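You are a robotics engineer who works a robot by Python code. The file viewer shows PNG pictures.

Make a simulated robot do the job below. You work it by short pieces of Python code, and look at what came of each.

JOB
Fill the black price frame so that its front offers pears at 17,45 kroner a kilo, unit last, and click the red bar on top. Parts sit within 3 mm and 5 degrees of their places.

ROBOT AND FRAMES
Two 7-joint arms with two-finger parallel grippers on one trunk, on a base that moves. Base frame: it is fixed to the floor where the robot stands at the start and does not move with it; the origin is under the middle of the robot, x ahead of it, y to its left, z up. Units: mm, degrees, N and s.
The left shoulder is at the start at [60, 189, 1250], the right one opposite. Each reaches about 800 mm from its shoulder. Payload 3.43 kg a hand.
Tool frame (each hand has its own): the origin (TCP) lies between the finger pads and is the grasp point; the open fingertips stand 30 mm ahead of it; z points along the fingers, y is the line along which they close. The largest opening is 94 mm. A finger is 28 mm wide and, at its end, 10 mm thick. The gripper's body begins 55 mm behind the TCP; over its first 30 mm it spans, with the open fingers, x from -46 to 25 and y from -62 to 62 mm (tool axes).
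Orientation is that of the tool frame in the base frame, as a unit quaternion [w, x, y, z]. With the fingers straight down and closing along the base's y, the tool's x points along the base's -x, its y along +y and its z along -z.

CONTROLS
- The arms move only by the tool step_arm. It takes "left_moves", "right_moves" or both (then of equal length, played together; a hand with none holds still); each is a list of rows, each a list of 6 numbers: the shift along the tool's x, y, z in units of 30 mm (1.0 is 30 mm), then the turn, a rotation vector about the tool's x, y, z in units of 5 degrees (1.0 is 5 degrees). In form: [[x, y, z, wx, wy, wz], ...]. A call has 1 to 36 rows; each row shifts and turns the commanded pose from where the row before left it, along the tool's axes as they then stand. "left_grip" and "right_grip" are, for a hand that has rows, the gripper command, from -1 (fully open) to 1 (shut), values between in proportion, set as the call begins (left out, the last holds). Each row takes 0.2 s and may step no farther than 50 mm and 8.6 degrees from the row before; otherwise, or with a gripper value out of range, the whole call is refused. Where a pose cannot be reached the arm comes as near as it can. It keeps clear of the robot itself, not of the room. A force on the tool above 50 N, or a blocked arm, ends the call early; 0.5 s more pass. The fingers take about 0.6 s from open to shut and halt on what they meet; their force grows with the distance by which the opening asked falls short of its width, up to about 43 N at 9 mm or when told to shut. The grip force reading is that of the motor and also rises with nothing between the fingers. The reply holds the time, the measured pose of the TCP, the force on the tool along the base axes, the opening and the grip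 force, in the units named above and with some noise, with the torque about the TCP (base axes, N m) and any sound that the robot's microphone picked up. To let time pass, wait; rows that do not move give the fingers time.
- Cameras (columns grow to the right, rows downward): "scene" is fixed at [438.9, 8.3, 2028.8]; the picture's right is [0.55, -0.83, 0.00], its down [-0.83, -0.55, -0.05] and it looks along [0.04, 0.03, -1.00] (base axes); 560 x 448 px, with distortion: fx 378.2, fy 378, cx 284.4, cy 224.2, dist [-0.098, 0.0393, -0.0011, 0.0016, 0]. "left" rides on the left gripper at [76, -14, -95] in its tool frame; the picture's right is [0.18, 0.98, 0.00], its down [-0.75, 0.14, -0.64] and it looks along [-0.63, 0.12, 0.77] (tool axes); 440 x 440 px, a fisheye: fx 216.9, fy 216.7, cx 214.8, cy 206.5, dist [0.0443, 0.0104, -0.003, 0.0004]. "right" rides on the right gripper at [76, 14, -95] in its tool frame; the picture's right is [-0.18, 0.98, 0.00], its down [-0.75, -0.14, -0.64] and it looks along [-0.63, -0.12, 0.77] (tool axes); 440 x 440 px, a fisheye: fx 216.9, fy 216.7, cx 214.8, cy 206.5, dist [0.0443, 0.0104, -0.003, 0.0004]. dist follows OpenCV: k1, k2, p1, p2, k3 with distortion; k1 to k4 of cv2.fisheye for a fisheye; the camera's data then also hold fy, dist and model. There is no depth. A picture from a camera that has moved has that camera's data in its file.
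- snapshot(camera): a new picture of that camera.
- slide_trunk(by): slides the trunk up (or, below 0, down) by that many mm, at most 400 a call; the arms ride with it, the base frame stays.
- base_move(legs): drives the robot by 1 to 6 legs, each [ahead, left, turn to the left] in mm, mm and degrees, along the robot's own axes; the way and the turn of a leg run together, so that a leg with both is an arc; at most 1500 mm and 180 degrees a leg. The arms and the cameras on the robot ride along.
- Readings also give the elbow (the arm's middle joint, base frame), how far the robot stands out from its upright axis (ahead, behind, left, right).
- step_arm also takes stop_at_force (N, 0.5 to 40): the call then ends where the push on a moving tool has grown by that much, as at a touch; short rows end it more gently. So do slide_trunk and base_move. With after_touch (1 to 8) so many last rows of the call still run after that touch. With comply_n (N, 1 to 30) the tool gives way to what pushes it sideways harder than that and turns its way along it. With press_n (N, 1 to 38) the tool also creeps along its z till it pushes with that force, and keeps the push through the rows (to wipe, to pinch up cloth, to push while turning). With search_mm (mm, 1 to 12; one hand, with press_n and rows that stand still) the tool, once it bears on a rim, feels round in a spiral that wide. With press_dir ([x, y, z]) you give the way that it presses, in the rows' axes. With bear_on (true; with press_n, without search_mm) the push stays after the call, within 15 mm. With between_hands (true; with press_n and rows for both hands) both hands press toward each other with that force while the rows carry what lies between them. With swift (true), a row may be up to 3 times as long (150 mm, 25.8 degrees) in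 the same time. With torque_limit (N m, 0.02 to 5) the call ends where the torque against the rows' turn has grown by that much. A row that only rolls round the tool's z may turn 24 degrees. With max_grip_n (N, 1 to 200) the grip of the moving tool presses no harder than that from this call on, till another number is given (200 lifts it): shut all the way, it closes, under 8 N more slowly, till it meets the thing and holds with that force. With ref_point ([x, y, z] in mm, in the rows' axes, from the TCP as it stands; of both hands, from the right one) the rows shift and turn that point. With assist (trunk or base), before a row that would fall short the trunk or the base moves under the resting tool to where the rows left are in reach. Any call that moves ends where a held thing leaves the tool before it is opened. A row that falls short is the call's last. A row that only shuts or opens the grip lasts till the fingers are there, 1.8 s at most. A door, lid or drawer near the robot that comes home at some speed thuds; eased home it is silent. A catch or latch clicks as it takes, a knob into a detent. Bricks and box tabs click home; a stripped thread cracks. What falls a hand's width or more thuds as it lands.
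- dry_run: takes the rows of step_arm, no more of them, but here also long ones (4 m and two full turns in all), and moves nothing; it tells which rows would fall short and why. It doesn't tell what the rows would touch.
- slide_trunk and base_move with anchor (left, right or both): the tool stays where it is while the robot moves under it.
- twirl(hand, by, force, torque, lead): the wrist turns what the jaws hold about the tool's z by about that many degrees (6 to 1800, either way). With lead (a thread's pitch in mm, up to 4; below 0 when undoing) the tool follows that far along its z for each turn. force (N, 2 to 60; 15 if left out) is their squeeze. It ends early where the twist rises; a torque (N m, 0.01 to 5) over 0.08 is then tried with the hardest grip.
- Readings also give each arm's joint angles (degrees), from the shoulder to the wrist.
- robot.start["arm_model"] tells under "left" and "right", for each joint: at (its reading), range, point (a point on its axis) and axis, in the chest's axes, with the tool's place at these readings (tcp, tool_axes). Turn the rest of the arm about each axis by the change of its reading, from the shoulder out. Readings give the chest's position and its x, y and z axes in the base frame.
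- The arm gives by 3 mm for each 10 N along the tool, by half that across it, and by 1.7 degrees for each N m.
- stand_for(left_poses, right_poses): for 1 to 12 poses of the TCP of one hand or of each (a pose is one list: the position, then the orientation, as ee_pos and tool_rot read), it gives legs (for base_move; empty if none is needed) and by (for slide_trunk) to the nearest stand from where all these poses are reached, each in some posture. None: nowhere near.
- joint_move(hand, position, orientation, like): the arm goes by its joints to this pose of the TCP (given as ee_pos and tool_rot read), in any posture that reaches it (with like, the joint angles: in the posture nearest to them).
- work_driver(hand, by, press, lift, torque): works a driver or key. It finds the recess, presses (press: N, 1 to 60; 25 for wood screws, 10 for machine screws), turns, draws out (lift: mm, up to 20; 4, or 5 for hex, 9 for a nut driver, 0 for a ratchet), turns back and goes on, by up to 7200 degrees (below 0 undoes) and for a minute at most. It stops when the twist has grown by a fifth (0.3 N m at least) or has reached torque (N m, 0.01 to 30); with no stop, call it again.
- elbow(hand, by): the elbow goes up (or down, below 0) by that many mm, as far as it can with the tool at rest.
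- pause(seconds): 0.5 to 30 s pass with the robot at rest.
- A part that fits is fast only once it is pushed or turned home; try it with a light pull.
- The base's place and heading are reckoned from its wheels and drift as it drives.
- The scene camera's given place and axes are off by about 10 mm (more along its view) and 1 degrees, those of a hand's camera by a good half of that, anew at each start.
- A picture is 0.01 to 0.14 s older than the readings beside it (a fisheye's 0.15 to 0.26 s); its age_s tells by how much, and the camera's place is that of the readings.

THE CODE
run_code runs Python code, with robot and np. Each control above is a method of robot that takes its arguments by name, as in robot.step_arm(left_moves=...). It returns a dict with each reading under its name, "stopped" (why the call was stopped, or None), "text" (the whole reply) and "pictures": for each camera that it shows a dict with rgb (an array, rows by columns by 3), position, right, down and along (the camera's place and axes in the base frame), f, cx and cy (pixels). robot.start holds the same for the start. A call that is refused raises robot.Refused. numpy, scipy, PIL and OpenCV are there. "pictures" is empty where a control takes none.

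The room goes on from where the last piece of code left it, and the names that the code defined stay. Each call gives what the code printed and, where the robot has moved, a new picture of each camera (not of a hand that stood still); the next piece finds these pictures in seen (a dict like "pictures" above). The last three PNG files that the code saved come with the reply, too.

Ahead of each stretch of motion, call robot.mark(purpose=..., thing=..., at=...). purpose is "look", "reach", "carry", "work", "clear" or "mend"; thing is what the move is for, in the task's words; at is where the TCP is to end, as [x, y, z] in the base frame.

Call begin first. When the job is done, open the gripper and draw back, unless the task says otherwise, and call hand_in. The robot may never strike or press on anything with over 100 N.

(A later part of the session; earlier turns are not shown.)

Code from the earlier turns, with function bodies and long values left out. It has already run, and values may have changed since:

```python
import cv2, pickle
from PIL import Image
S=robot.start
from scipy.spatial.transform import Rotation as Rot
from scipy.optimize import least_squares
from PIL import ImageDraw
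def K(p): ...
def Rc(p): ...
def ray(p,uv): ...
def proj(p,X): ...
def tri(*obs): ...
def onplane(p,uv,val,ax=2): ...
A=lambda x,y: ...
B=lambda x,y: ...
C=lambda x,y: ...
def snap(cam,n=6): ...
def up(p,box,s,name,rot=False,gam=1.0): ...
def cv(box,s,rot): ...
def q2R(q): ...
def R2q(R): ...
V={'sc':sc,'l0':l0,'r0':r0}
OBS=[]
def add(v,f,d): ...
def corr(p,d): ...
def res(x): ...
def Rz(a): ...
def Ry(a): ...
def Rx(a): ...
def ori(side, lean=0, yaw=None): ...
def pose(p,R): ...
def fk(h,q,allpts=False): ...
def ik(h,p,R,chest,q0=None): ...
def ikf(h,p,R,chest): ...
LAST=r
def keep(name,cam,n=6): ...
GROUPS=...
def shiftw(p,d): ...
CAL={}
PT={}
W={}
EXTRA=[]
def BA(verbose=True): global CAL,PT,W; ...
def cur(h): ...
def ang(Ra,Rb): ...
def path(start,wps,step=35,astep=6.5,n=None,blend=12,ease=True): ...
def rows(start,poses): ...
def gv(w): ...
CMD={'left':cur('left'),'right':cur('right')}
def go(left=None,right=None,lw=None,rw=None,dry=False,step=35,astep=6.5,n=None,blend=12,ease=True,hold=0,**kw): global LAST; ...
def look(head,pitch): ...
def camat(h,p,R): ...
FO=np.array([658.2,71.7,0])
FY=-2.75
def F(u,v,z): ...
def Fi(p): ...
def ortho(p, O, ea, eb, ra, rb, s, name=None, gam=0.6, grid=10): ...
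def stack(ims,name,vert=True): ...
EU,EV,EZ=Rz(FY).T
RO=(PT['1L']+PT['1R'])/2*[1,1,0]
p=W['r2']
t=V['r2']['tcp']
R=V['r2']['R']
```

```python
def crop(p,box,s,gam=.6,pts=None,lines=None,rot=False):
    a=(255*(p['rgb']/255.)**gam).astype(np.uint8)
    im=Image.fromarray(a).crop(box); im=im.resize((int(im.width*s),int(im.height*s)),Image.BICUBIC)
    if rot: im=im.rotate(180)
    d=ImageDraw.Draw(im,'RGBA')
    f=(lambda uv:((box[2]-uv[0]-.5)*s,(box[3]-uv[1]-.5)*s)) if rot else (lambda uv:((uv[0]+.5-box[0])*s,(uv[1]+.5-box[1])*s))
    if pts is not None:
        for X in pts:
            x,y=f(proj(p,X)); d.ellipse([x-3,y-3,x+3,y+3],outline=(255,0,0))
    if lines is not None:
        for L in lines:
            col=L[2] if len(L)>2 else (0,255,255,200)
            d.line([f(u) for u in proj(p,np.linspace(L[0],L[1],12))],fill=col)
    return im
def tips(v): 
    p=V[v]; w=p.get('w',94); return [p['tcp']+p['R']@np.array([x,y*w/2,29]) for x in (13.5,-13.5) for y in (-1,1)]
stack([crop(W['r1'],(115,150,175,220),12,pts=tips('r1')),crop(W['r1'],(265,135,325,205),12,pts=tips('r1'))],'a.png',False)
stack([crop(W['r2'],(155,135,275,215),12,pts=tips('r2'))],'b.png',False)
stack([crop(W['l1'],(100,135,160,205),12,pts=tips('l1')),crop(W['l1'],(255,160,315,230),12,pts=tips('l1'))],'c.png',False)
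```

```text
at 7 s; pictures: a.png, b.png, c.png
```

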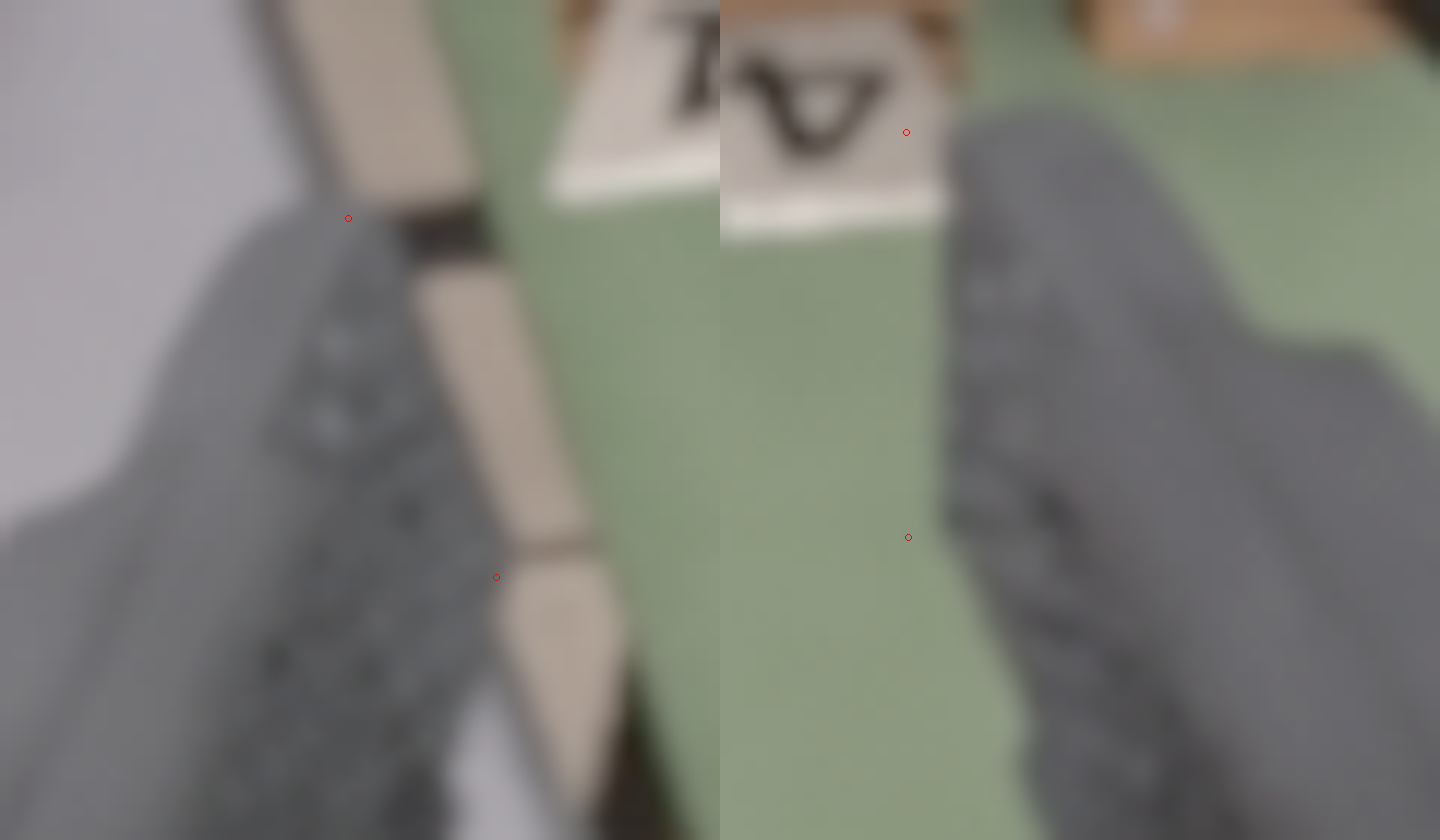

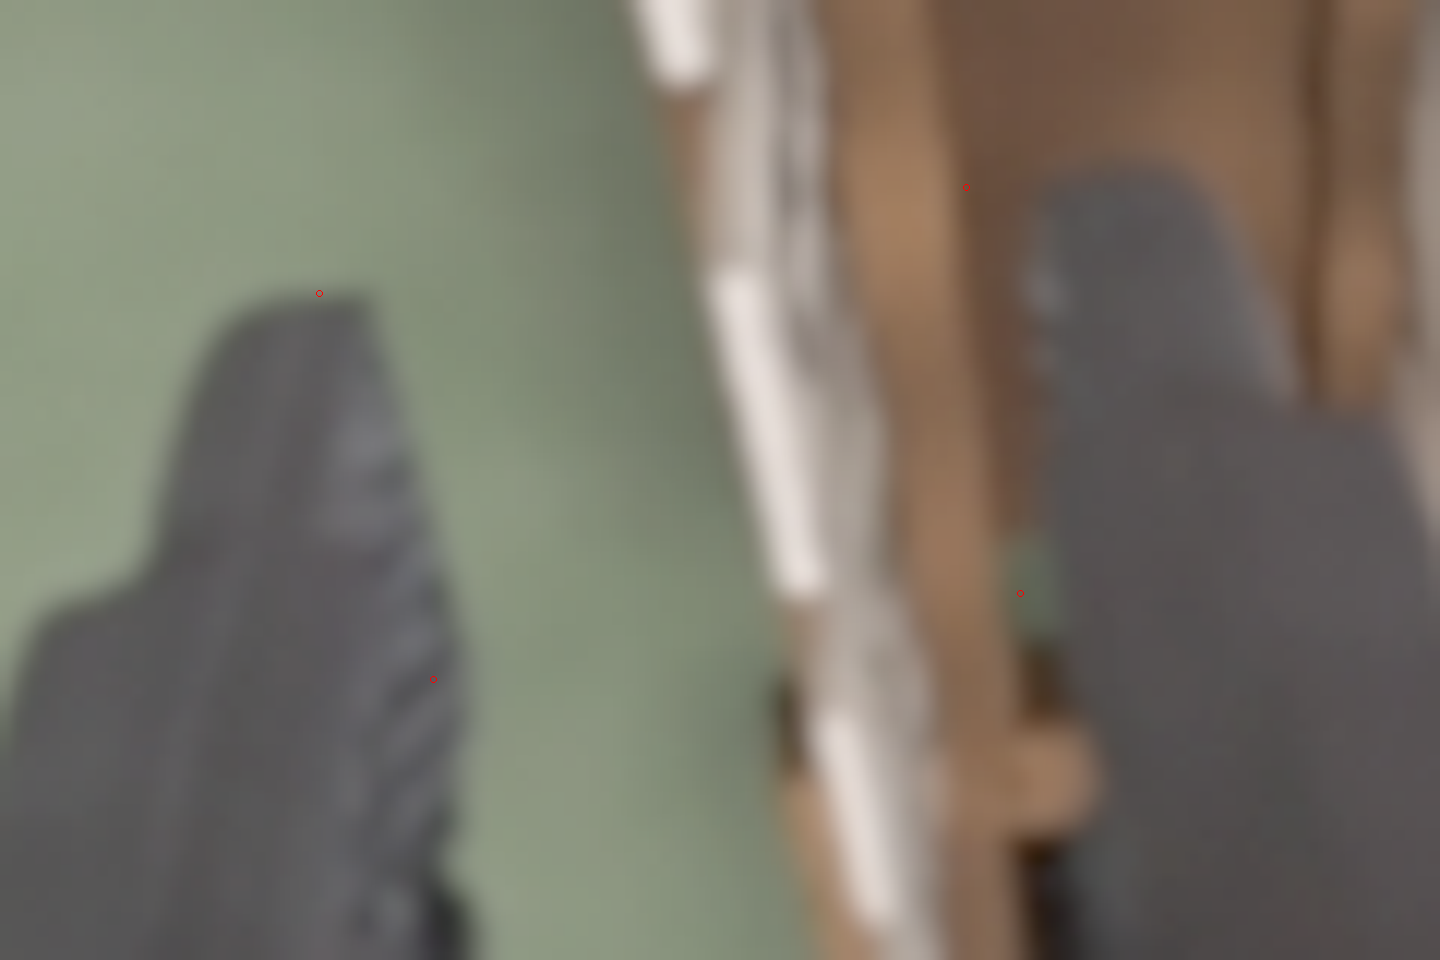

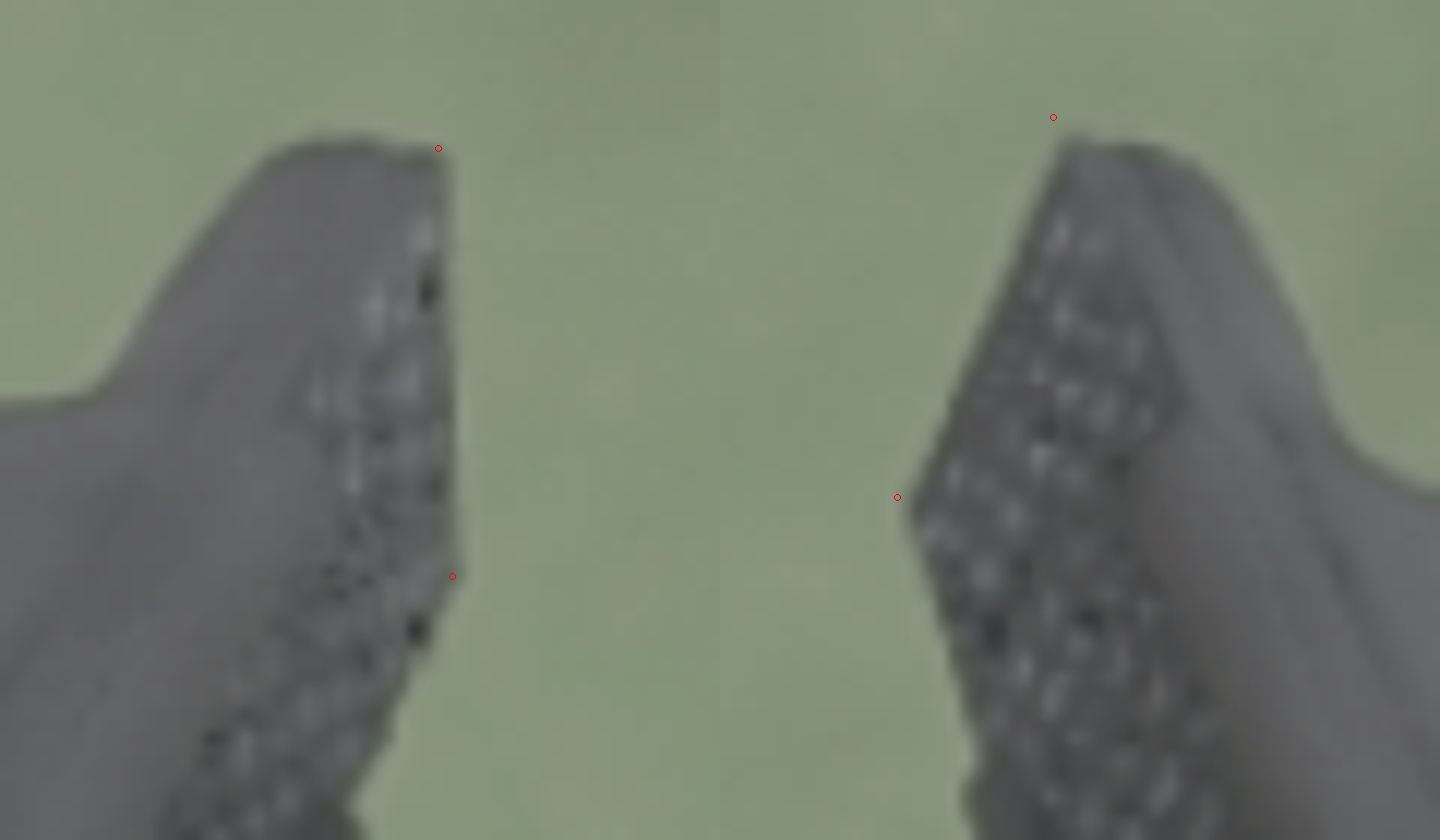

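```python
def mount(h):
    s=1 if h=='right' else -1
    rt=np.array([-s*.1838,.983,0]); al=np.array([-.6311,-s*.118,.7667]); rt/=np.linalg.norm(rt); al-=rt*(al@rt); al/=np.linalg.norm(al)
    return np.array([76.3,s*14.3,-95.2]),np.array([rt,np.cross(al,rt),al]).T
def toolof(p):
    m,M=mount(p['cam']); R=Rc(p)@M.T; return p['position']-R@m,R
FT={'right':[],'left':[]}
f=cv((115,150),12,0); FT['right']+=[((13.5,-47),f(385,198)),((-13.5,-47),f(528,563))]
f=cv((265,135),12,0); FT['right']+=[((13.5,47),f(235,120)),((-13.5,47),f(220,525))]
f=cv((155,135),12,0); FT['right']+=[((13.5,-18),f(372,292)),((-13.5,-18),f(472,680)),((13.5,18),f(1030,178))]
f=cv((100,135),12,0); FT['left']+=[((13.5,-47),f(448,150)),((-13.5,-47),f(460,578))]
f=cv((255,160),12,0); FT['left']+=[((13.5,47),f(348,136)),((-13.5,47),f(188,515))]
def toolcam(h,d):
    m,M=mount(h); q=dict(V['l1']); q['position']=m; q['right'],q['down'],q['along']=M.T; return corr(q,d)
TIPC={}
for h in FT:
    X=np.array([[a[0],a[1],29.5] for a,_ in FT[h]]); U=np.array([u for _,u in FT[h]])
    c=toolcam(h,CAL[h])
    o=least_squares(lambda t:(proj(c,X+t)-U).ravel(),np.zeros(3)); print(h,o.x,o.fun)
    TIPC[h]=Rc(c).T@(np.array([0,0,29.5])+o.x-c['position'])
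    o=least_squares(lambda d:(proj(toolcam(h,d),X)-U).ravel(),np.zeros(6)); print(' pnp',o.x,CAL[h],o.fun)
def ex_tip(D,X):
    r=[]
    for h in TIPC:
        c=toolcam(h,D[h]); r.append((Rc(c)@TIPC[h]+c['position']-[0,0,29.5])/[.7,.4,1.0])
    return np.concatenate(r)
EXTRA.append(ex_tip)
BA(False)
for k in ('1L','1R','7L','7R','sFL','sFR','sBL','sBR','pinL','pinR'): print(k,PT[k])
for v in ('l0','l1','l2','r0','r1','r2'):
    t,R=toolof(V[v]); print(v,t-V[v]['tcp'],np.degrees(Rot.from_matrix(R@V[v]['R'].T).as_rotvec()))
```

```text
right [0.02 1.07 1.43] [-0.73  0.21 -0.41  0.07 -0.61 -0.18  0.47  0.05  0.47 -0.29  1.18 -0.43 -0.35  0.57]
 pnp [-2.8   3.4  -2.44 -0.09  0.78 -0.37] [-1.94  1.82 -1.55 -0.27  0.83 -0.24] [-0.7   0.07 -0.45  0.01 -0.6  -0.09  0.47  0.2   0.49 -0.36  1.15 -0.42 -0.34  0.58]
left [-0.7   0.85 -1.54] [-0.13  0.6  -0.01  0.65  0.02 -0.68  0.21 -0.62]
 pnp [ 5.72 -1.59  6.3  -0.33 -0.64 -0.15] [ 5.23  0.    5.66 -0.36 -0.28  0.44] [ 0.02  0.02 -0.02 -0.02 -0.   -0.01  0.01  0.01]
cost 96.6212740383589 270
[[-0.12  3.64 -1.6  -0.58 -0.88  1.09]
 [ 4.33 -0.67  5.28 -0.38 -0.16  0.31]
 [-3.03  2.02 -1.6  -0.29  0.95 -0.39]]
sd [[3.98 4.38 2.4  0.23 0.21 0.18]
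 [0.49 0.9  0.87 0.12 0.11 0.13]
 [0.57 0.87 0.91 0.11 0.12 0.14]]
odo [0.71 0.18 0.04]
l0 rms 0.31 [-0.07  0.   -0.03  0.04  0.   -0.01] [('pinR', array([-0.6,  1.6]))]
l1 rms 0.26 [ 0.21  0.04 -0.03 -0.01  0.    0.03] []
l2 rms 0.31 [-0.06  0.04  0.02 -0.05 -0.   -0.02] [('5L', array([-0.3, -1.1]))]
r0 rms 0.28 [ 0.08 -0.08  0.09  0.02  0.01  0.  ] []
r1 rms 0.29 [-0.02  0.12  0.02 -0.03 -0.03  0.04] [('5R', array([0.9, 0.1]))]
r2 rms 0.22 [ 0.04 -0.1  -0.06  0.01  0.06 -0.04] []
sc rms 0.23 [-0.    0.   -0.   -0.01 -0.01  0.01] []
1L [ 662.77 -383.35  929.93]
1R [ 660.94 -432.13  930.01]
7L [ 573.83 -378.73  888.47]
7R [ 571.46 -428.13  888.55]
sFL [628.76 237.89 828.13]
sFR [614.6  -92.34 828.14]
sBL [700.82 234.7  828.07]
sBR [686.06 -95.77 828.09]
pinL [ 663.62  216.71 1028.51]
pinR [ 650.41  -73.68 1028.38]
l0 [-0.35  0.16  0.63] [ 0.01 -0.14 -0.04]
l1 [-0.59 -0.24 -0.38] [-0.06 -0.04  0.02]
l2 [-0.43 -0.15  0.24] [-0.02 -0.09 -0.  ]
r0 [-1.15  1.62  0.86] [ 0.15 -0.09 -0.03]
r1 [-0.86  1.28  2.19] [ 0.1   0.02 -0.03]
r2 [-2.15  0.05  1.66] [-0.05 -0.07 -0.17]
at 7 s; pictures: none, as the robot has not moved
```

```python
YAW=-2.5; FY=-2.55; FO=np.array([657.4,71.2,0]); EU,EV,EZ=Rz(FY).T
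def cur(h):
    p=robot.snapshot(camera=h)['pictures'][h]; p['cam']=h; return toolof(p)
_go=go
def go(left=None,right=None,sync=True,**kw):
    if sync:
        if left is not None: CMD['left']=cur('left')
        if right is not None: CMD['right']=cur('right')
    return _go(left=left,right=right,**kw)
def keep(name,cam,n=5):
    p=snap(cam,n); p['cam']=cam; p['stand']=1
    if cam!='scene':
        p['tcp'],p['R']=toolof(p); p['w']=LAST[cam+'_width']
    V[name]=p; W[name]=corr(p,CAL[cam]); return W[name]
def tile_grasp(k,side,lean,d=18,yt=0):
    top=(PT[k+'L']+PT[k+'R'])/2-5.5*EU; R=ori(side,lean)
    tip=top-side*yt*EV-d*EZ
    return tip-29.5*R[:,2],R
G1=tile_grasp('1',-1,23,18,5); print(G1[0])
robot.mark(purpose='reach',thing='digit 1',at=G1[0].tolist())
r=go(right=[G1],step=25)
p=keep('r3','right'); print(r['right_ee_pos'])
crop(p,(110,10,380,250),5,.8,pts=[PT[k] for k in ('1L','1R','3L','3R','7L','7R','sL','sR','2L','2R','rB','rF','barL','barR')]+tips('r3'),rot=True).save('a.png')
```

```text
[ 656.08 -414.01  939.13]
right t 8.0 pos [ 655.76 -413.3   939.17] err [-0.31  0.72  0.04] rot err [0.16 0.05 0.41] F [0.0, -0.9, 0.1] M [0.01, 0.0, 0.01] w 36.0 0.1 q [34.7, 59.7, 11.9, 78.2, 27.1, 46.6, -144.4]
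stopped None {"right joints allow a turn about the tool's z of": [310.0, -30.0]} chest [214.9, -40.8, 1246.4]
[656.6, -416.0, 937.3]
at 8 s; pictures: scene, right, a.png
```

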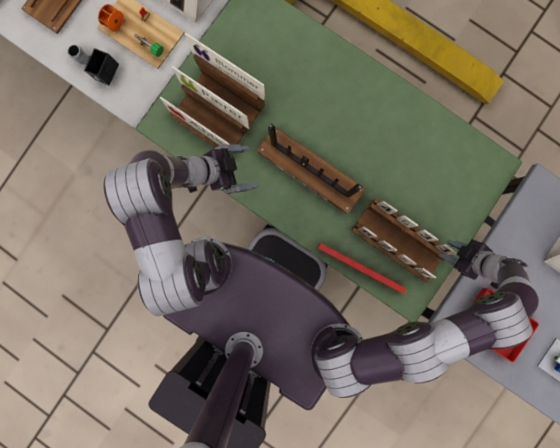

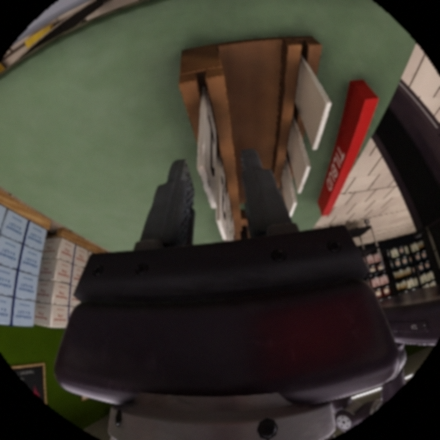

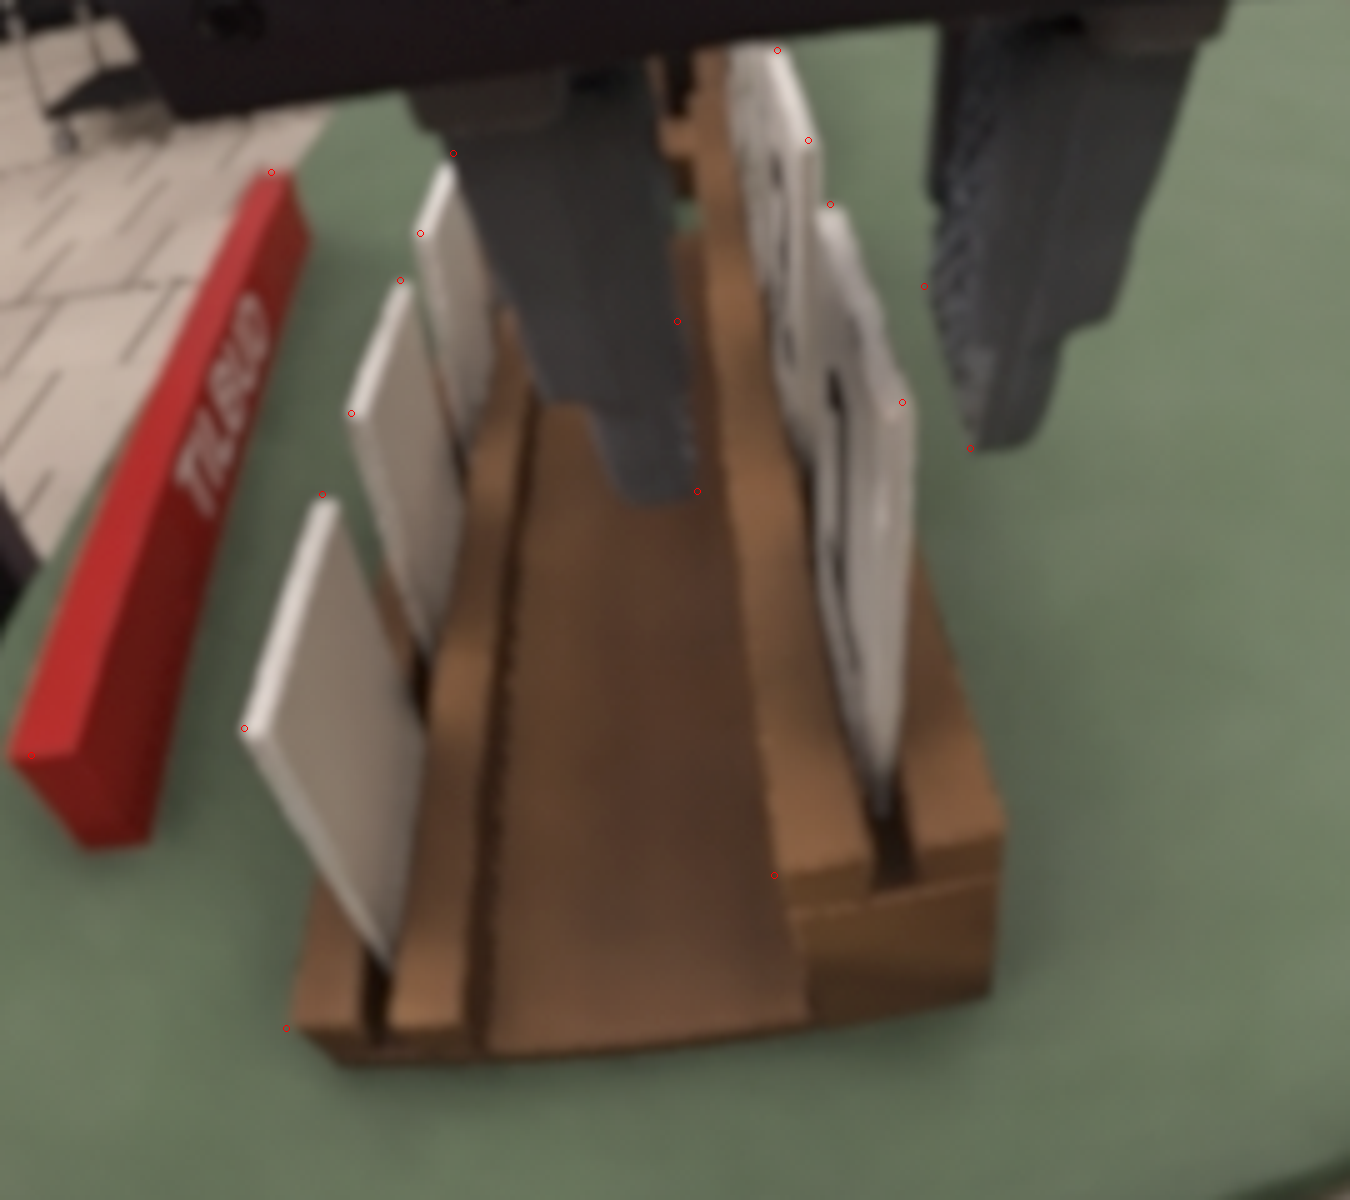

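```python
add('r3',cv((110,10,380,250),5,1),{'1R':(899,410),'1L':(831,208),'3R':(809,146),'7R':(256,732),'7L':(328,501),'sR':(358,416),'sL':(404,285),'2R':(425,238),'barR':(43,754),'barL':(275,174),'rB':(780,876),'rF':(295,1030)})
import inspect
_sdE=[.4,.4,.4,.15,.15,.15]
def BA(verbose=True):
    global CAL,PT,W
    names=[n for n in sorted({o[1] for o in OBS}) if sum(o[1]==n for o in OBS)>1]
    vs=sorted({o[0] for o in OBS}); nv=len(vs)
    X0=np.array([PT[n] if n in PT else tri(*[(W[v],uv) for v,k,uv in OBS if k==n])[0] for n in names]); ix={n:i for i,n in enumerate(names)}
    byv={v:([ix[k] for vv,k,uv in OBS if vv==v and k in ix],np.array([uv for vv,k,uv in OBS if vv==v and k in ix])) for v in vs}
    def unpack(x):
        D={'scene':x[:6],'left':x[6:12],'right':x[12:18]}; E=x[21:21+6*nv].reshape(-1,6); X=x[21+6*nv:].reshape(-1,3)
        W={}
        for v,e in zip(vs,E):
            q=corr(V[v],D[V[v]['cam']]+e)
            if V[v]['stand']==0: q=shiftw(q,x[18:21])
            W[v]=q
        return D,E,X,W
    def res(x):
        D,E,X,W=unpack(x)
        r=[((proj(W[v],X[byv[v][0]])-byv[v][1])/.33).ravel() for v in vs]
        r+=[x[:6]/[8,8,15,.8,.8,.8],x[6:12]/[4,4,5,.5,.5,.5],x[12:18]/[4,4,5,.5,.5,.5],x[18:21]/[4,4,.4],(E/_sdE).ravel()]
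        for g in GROUPS:
            z=np.array([X[ix[n]][2] for n in g if n in ix]); r.append((z-z.mean())/.3)
        for f in EXTRA: r.append(f(D,dict(zip(names,X))))
        return np.concatenate(r)
    o=least_squares(res,np.r_[np.zeros(21+6*nv),X0.ravel()],max_nfev=12); o=least_squares(res,o.x,loss='soft_l1',f_scale=1.5,max_nfev=12)
    CAL,E,X,W2=unpack(o.x); PT=dict(zip(names,X))
    W={k:corr(v,CAL[v['cam']]) for k,v in V.items()}; W.update(W2)
    print('cost',o.cost,len(o.fun)-len(o.x)); print(o.x[:18].reshape(3,6))
    for v in vs:
        e=proj(W[v],X[byv[v][0]])-byv[v][1]; print(v,'rms',np.sqrt((e**2).mean()).round(2),E[vs.index(v)],[(names[i],a.round(1)) for i,a in zip(byv[v][0],e) if np.abs(a).max()>.9])
    if verbose:
        for n,a in zip(names,X): print(n,a)
BA(False)
for k in ('1L','1R','7L','7R','sFL','sFR','sBL','sBR','pinL','pinR','rB'): print(k,PT[k],Fi(PT[k]))
t,R=V['r3']['tcp'],V['r3']['R']; tip=t+29.5*R[:,2]; print('tip',Fi(tip))
ortho(W['r3'],F(Fi(tip)[0],Fi(PT['rB'])[1],0),EU,EZ,(-30,30),(880,790),10,'a.png')
```

```text
cost 114.33487380851899 294
[[-0.08  3.79 -2.2  -0.56 -0.88  1.13]
 [ 4.47 -0.6   5.08 -0.37 -0.2   0.38]
 [-2.92  2.6  -2.23 -0.21  0.91 -0.3 ]]
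l0 rms 0.32 [-0.09  0.06 -0.1   0.07  0.02 -0.01] [('pinR', array([-0.6,  1.7]))]
l1 rms 0.25 [ 0.36  0.06  0.02 -0.05  0.    0.03] []
l2 rms 0.32 [-0.04  0.01 -0.01 -0.1   0.01  0.01] [('5L', array([-0.2, -1.2]))]
r0 rms 0.29 [ 0.11 -0.14  0.17  0.05  0.01 -0.02] []
r1 rms 0.28 [ 0.03  0.07  0.15 -0.04 -0.04  0.03] []
r2 rms 0.28 [ 0.14 -0.42  0.13 -0.03  0.06 -0.14] []
r3 rms 0.18 [-0.05  0.36 -0.69  0.05  0.15  0.11] []
sc rms 0.23 [-0.    0.01 -0.   -0.02 -0.03  0.03] []
1L [ 662.55 -383.22  929.88] [  25.37 -453.74  929.88]
1R [ 660.36 -432.16  929.82] [  25.36 -502.73  929.82]
7L [ 573.47 -378.85  888.04] [ -63.82 -453.34  888.04]
7R [ 571.28 -428.08  888.13] [ -63.82 -502.61  888.13]
sFL [629.22 238.26 828.29] [-35.58 165.64 828.29]
sFR [614.62 -91.97 828.26] [ -35.48 -164.92  828.26]
sBL [701.39 234.99 828.21] [ 36.66 165.59 828.21]
sBR [686.1  -95.52 828.2 ] [  36.09 -165.28  828.2 ]
pinL [ 664.03  216.98 1028.84] [   0.14  145.93 1028.84]
pinR [ 650.49  -73.46 1028.7 ] [  -0.46 -144.82 1028.7 ]
rB [ 638.21 -444.56  862.33] [   3.78 -516.11  862.33]
tip [  19.8  -472.49  912.04]
at 8 s; pictures: a.png
```

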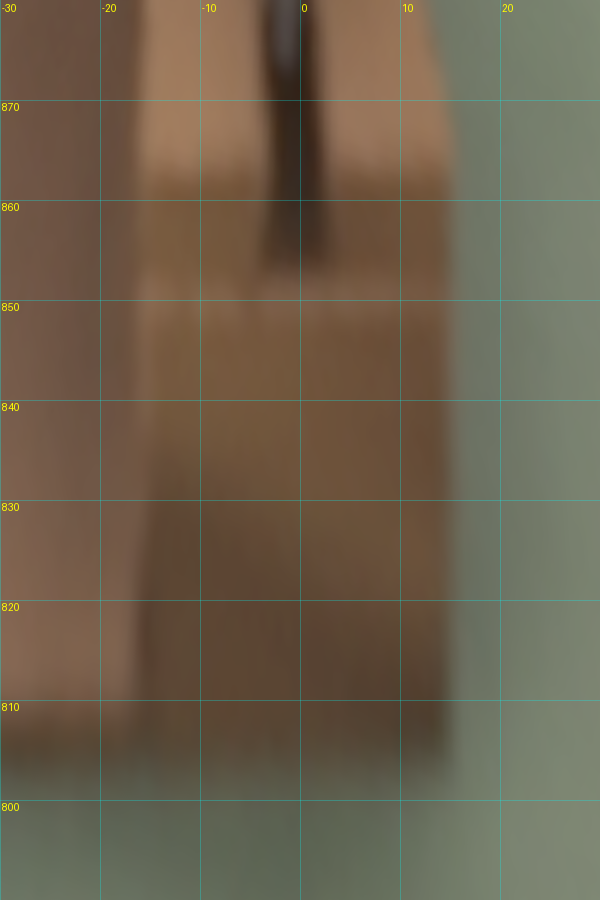

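```python
def grip(h,w,n=1,**kw):
    global LAST
    r=robot.step_arm(**{h+'_moves':[[0.]*6]*n,h+'_grip':gv(w)},**kw); LAST={**LAST,**{k:v for k,v in r.items() if k!='pictures'}}
    print('t',r['clock'],'w',r[h+'_width'],r[h+'_finger_force'],'F',r[h+'_ft_force'],'M',r[h+'_moment'],r['stopped'],{k:v for k,v in r.items() if k not in S and 'allow' not in k}); return r
grip('right',0)
p=keep('r4','right')
t,R=cur('right'); print(t)
# tile's top centre in the tool frame
def hold_tile(h,k,ztop):
    t,R=cur(h); c=(PT[k+'L']+PT[k+'R'])/2; c[2]=ztop; a=R.T@(c-t); a[1]=0
    ez=R.T@EZ; ez[1]=0; ez/=np.linalg.norm(ez); eu=np.array([0,np.sign((R.T@EU)[1]),0.]); ev=np.cross(ez,eu)
    return a,np.array([eu,ev,ez]).T
H=hold_tile('right','1',929.8); print(H)
def tcp_for(H,u,v,ztop,dR=np.eye(3)):
    R=dR@Rz(FY)@H[1].T; return F(u,v,ztop)-R@H[0],R
def box(c,Rm,hu,hv,z0,z1,col=(0,255,255,200)):
    P=lambda a,b,z:c+Rm@np.array([a*hu,b*hv,z]); L=[]
    cs=[(-1,-1),(1,-1),(1,1),(-1,1)]
    for i in range(4):
        a,b=cs[i]; a2,b2=cs[(i+1)%4]
        L+=[(P(a,b,z0),P(a2,b2,z0),col),(P(a,b,z1),P(a2,b2,z1),col),(P(a,b,z0),P(a,b,z1),col)]
    return L
def tilebox(H,t,R,hv=25,ht=79,hu=2): return box(t+R@H[0],R@H[1],hu,hv,-ht,0)
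crop(p,(150,40,290,250),6,.8,lines=tilebox(H,t,R),rot=True).save('a.png')
T1=tcp_for(H,0,112.5,1113)
WP=[(t+[0,0,100],R),(tcp_for(H,0,-215,1130)[0],T1[1]),(tcp_for(H,0,95,1130)[0],T1[1]),T1]
go(right=WP,dry=True)
```

```text
t 8.5 w 6.2 43.3 F [0.4, -0.5, 0.2] M [0.0, 0.0, 0.01] None {'left_mean force': [-0.07, 0.22, -0.08], 'right_mean force': [-0.29, -0.08, 0.3]}
[ 656.25 -412.89  938.98]
(array([-1.34,  0.  , 10.55]), array([[ 0.  , -0.92, -0.39],
       [-1.  ,  0.  ,  0.  ],
       [ 0.  ,  0.39, -0.92]]))
22 rows: every row is in reach
at 9 s; pictures: scene, right, a.png
```

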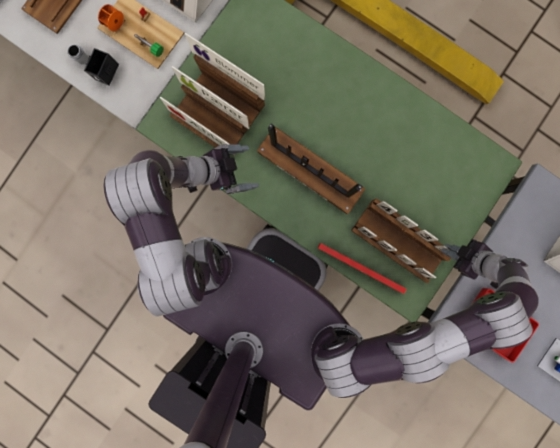

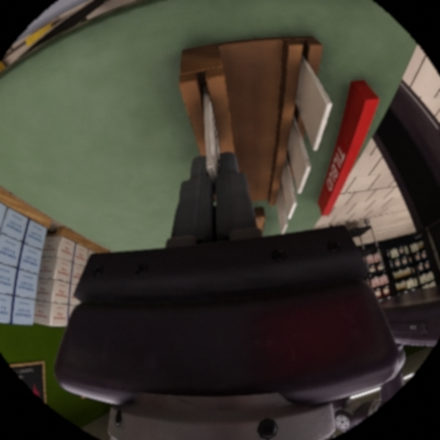

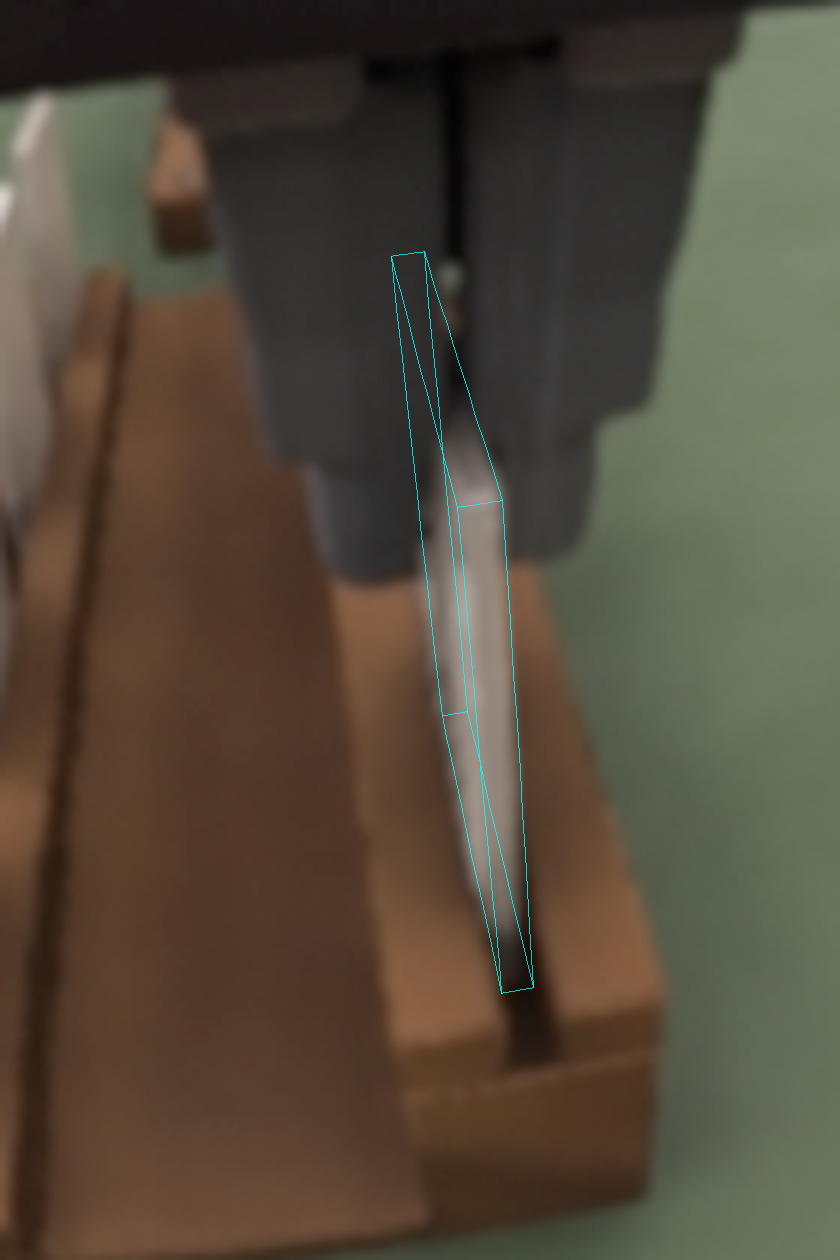

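```python
robot.mark(purpose='carry',thing='digit 1',at=tcp_for(H,0,113,919)[0].tolist())
r=go(right=WP,step=40)
def framelines():
    L=[]; Rm=Rz(FY); y=(255,255,0,160)
    for s in (1,-1):
        L+=box(F(0,s*144.75,0),Rm,8,6,828,1021,y)+[(F(0,s*145,1021),F(0,s*145,1029),(255,0,0,255))]
    for v,hw in ((86.25,5),(26.75,11),(-32.75,5),(-86.25,5)): L+=box(F(0,v,0),Rm,4.5,hw,840,921,y)
    return L+box(F(0,0,0),Rm,8,138.75,828,840,y)
p=keep('r5','right'); q=keep('l5','left'); t,R=cur('right')
FP=[PT[k] for k in ('sFL','sFR','sBL','sBR','pinL','pinR','AR','ARb','PR','PRb','AL','PL')]
stack([crop(p,(130,0,300,190),5,.6,rot=True),crop(p,(130,0,300,190),5,.6,lines=tilebox(H,t,R)+framelines(),pts=FP,rot=True)],'a.png',False)
crop(p,(175,60,250,160),14,.5,rot=True).save('b.png')
```

```text
right t 12.8 pos [ 665.27  180.82 1121.85] err [ 3.1   2.61 -0.32] rot err [-0.05 -0.12  0.02] F [-0.5, 0.5, -0.1] M [-0.03, -0.02, 0.01] w 5.8 43.3 q [-40.2, 47.5, 3.3, 71.9, 24.6, 43.7, -63.4]
stopped None {"right joints allow a turn about the tool's z of": [230.0, -110.0]} chest [212.9, -39.5, 1246.6]
at 13 s; pictures: scene, right, a.png, b.png
```

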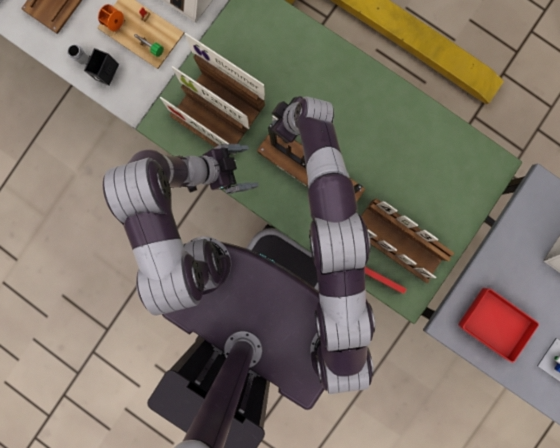

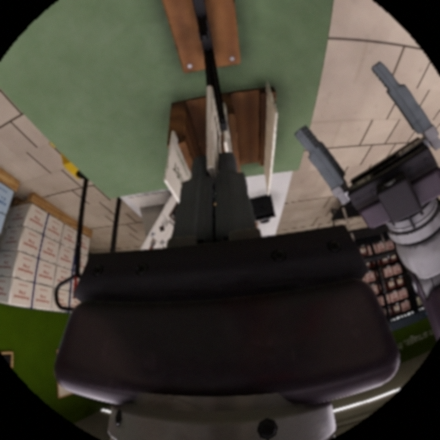

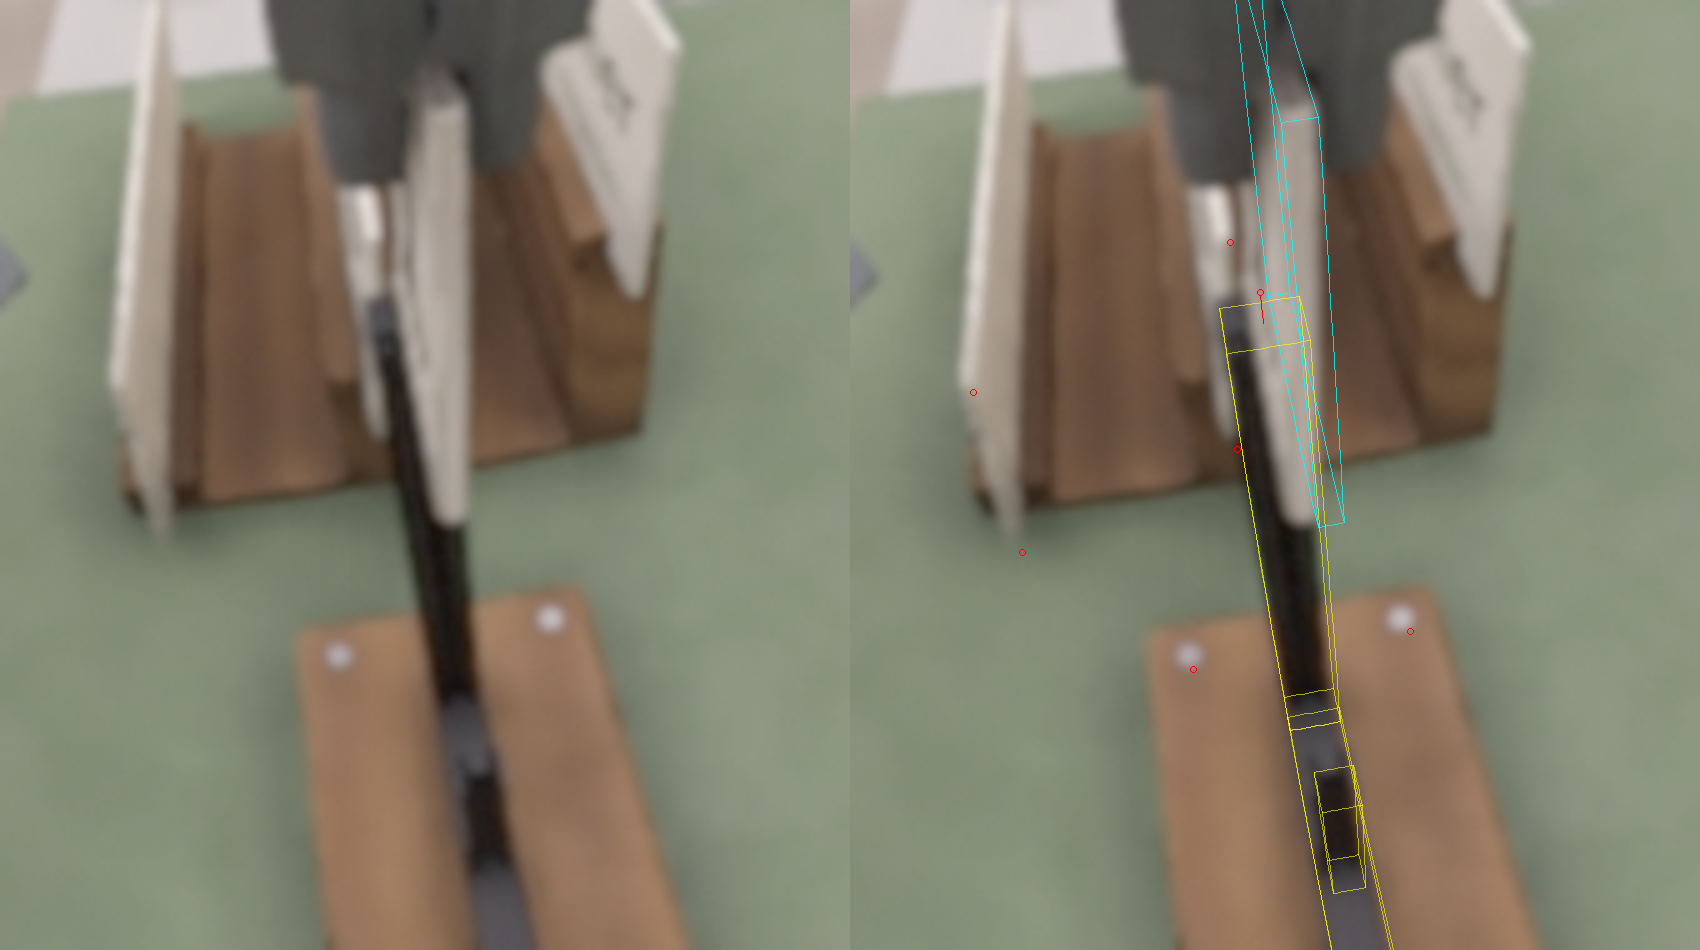

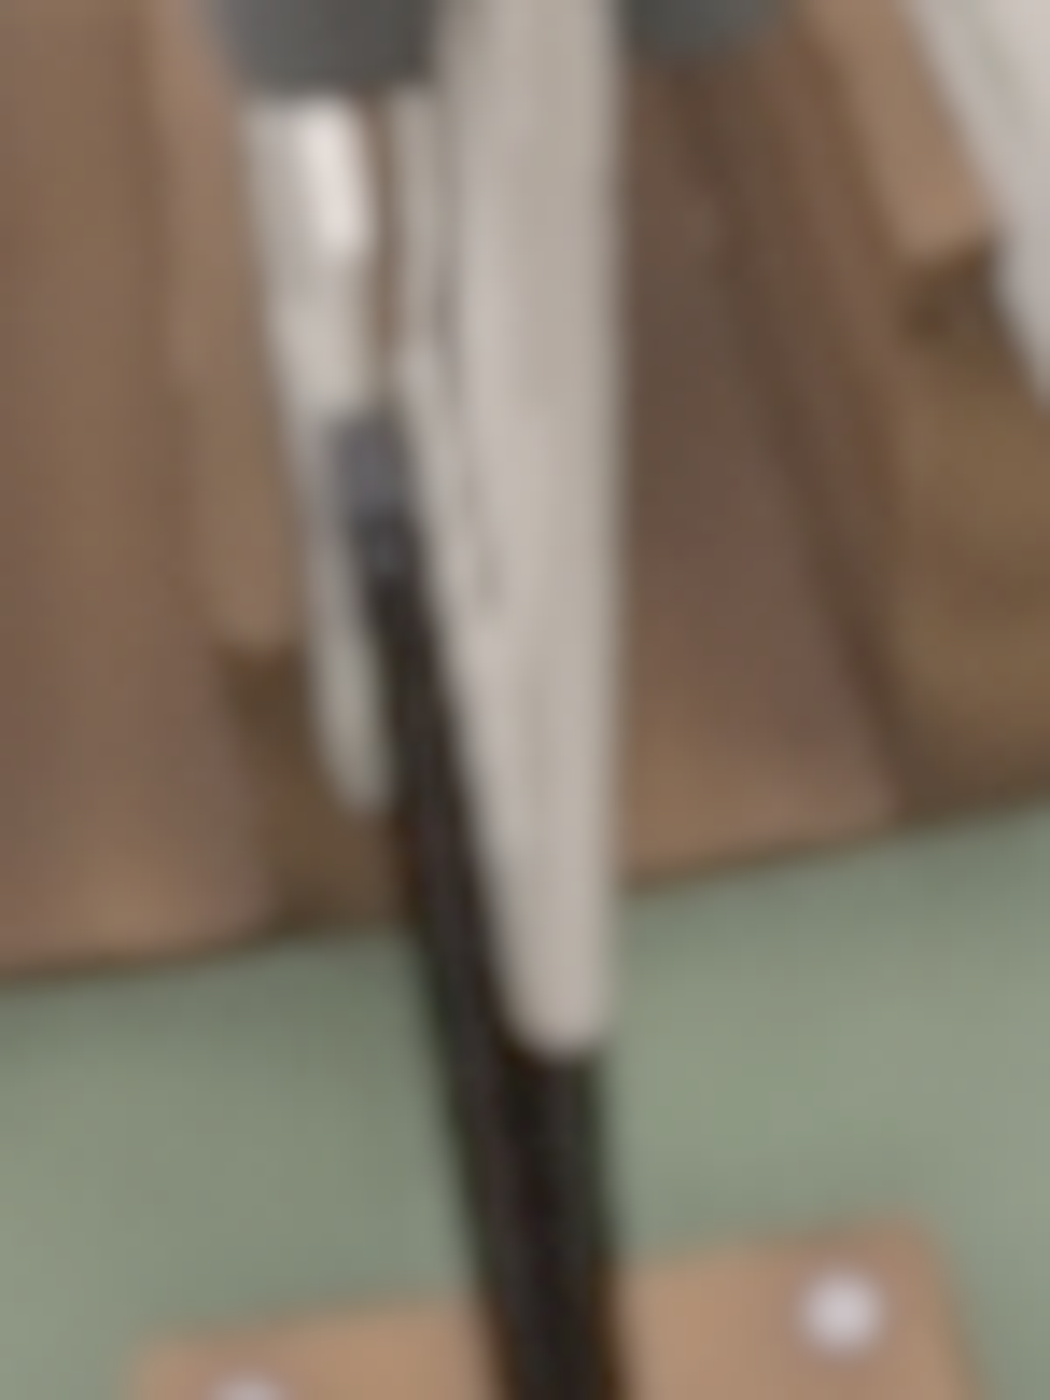

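```python
import time
time.sleep(1)
p=keep('r6','right'); print(V['r5']['tcp'],V['r6']['tcp'],LAST['right_ee_pos'],V['r5']['age_s'],V['r6']['age_s'])
print(np.degrees(Rot.from_matrix(V['r6']['R']@q2R(LAST['right_tool_rot']).T).as_rotvec()))
print(LAST['text'])
print(np.abs(V['r5']['rgb'].astype(float)-V['r6']['rgb']).mean())
crop(p,(150,0,290,200),7,.7,rot=True).save('a.png')
crop(W['l5'],(120,60,400,300),5,.6,rot=True).save('b.png')
crop(p,(280,40,440,220),7,.6,rot=True,pts=tips('l5')).save('c.png')
```

```text
[ 665.27  180.82 1121.85] [ 665.27  180.82 1121.85] [667.0, 179.8, 1120.6] 0.207 0.207
[ 0.04 -0.06 -0.04]
clock: 12.8
left_ee_pos: [524.9, 217.8, 1036.8]
left_tool_rot: [0.335, 0.334, 0.871, -0.129]
left_ft_force: [-0.7, -0.9, 0.8]
left_moment: [0.02, -0.05, 0.0]
left_width: 93.9
left_finger_force: 0.1
left_joint angles: [47.4, -5.2, 66.4, 109.5, 80.7, 42.7, -166.3]
left_elbow: [369.0, 250.7, 1449.1]
right_ee_pos: [667.0, 179.8, 1120.6]
right_tool_rot: [0.145, -0.678, 0.708, 0.138]
right_ft_force: [-0.5, 0.5, -0.1]
right_moment: [-0.03, -0.02, 0.01]
right_width: 5.8
right_finger_force: 43.3
right_joint angles: [-40.2, 47.5, 3.3, 71.9, 24.6, 43.7, -63.4]
right_elbow: [472.7, -62.5, 1427.1]
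right joints allow a turn about the tool's z of: [230.0, -110.0]
trunk travel left (down, up): [-822.0, 168.0]
robot x, y, heading: [210.9, -37.2, -0.5]
stands out: [502.0, 255.0, 413.0, 279.0]
chest position: [212.9, -39.5, 1246.6]
chest axes: [[1.0, -0.0027, -0.0013], [0.0027, 1.0, -0.0014], [0.0013, 0.0014, 1.0]]
2.8964290633608814
at 13 s; pictures: a.png, b.png, c.png
```

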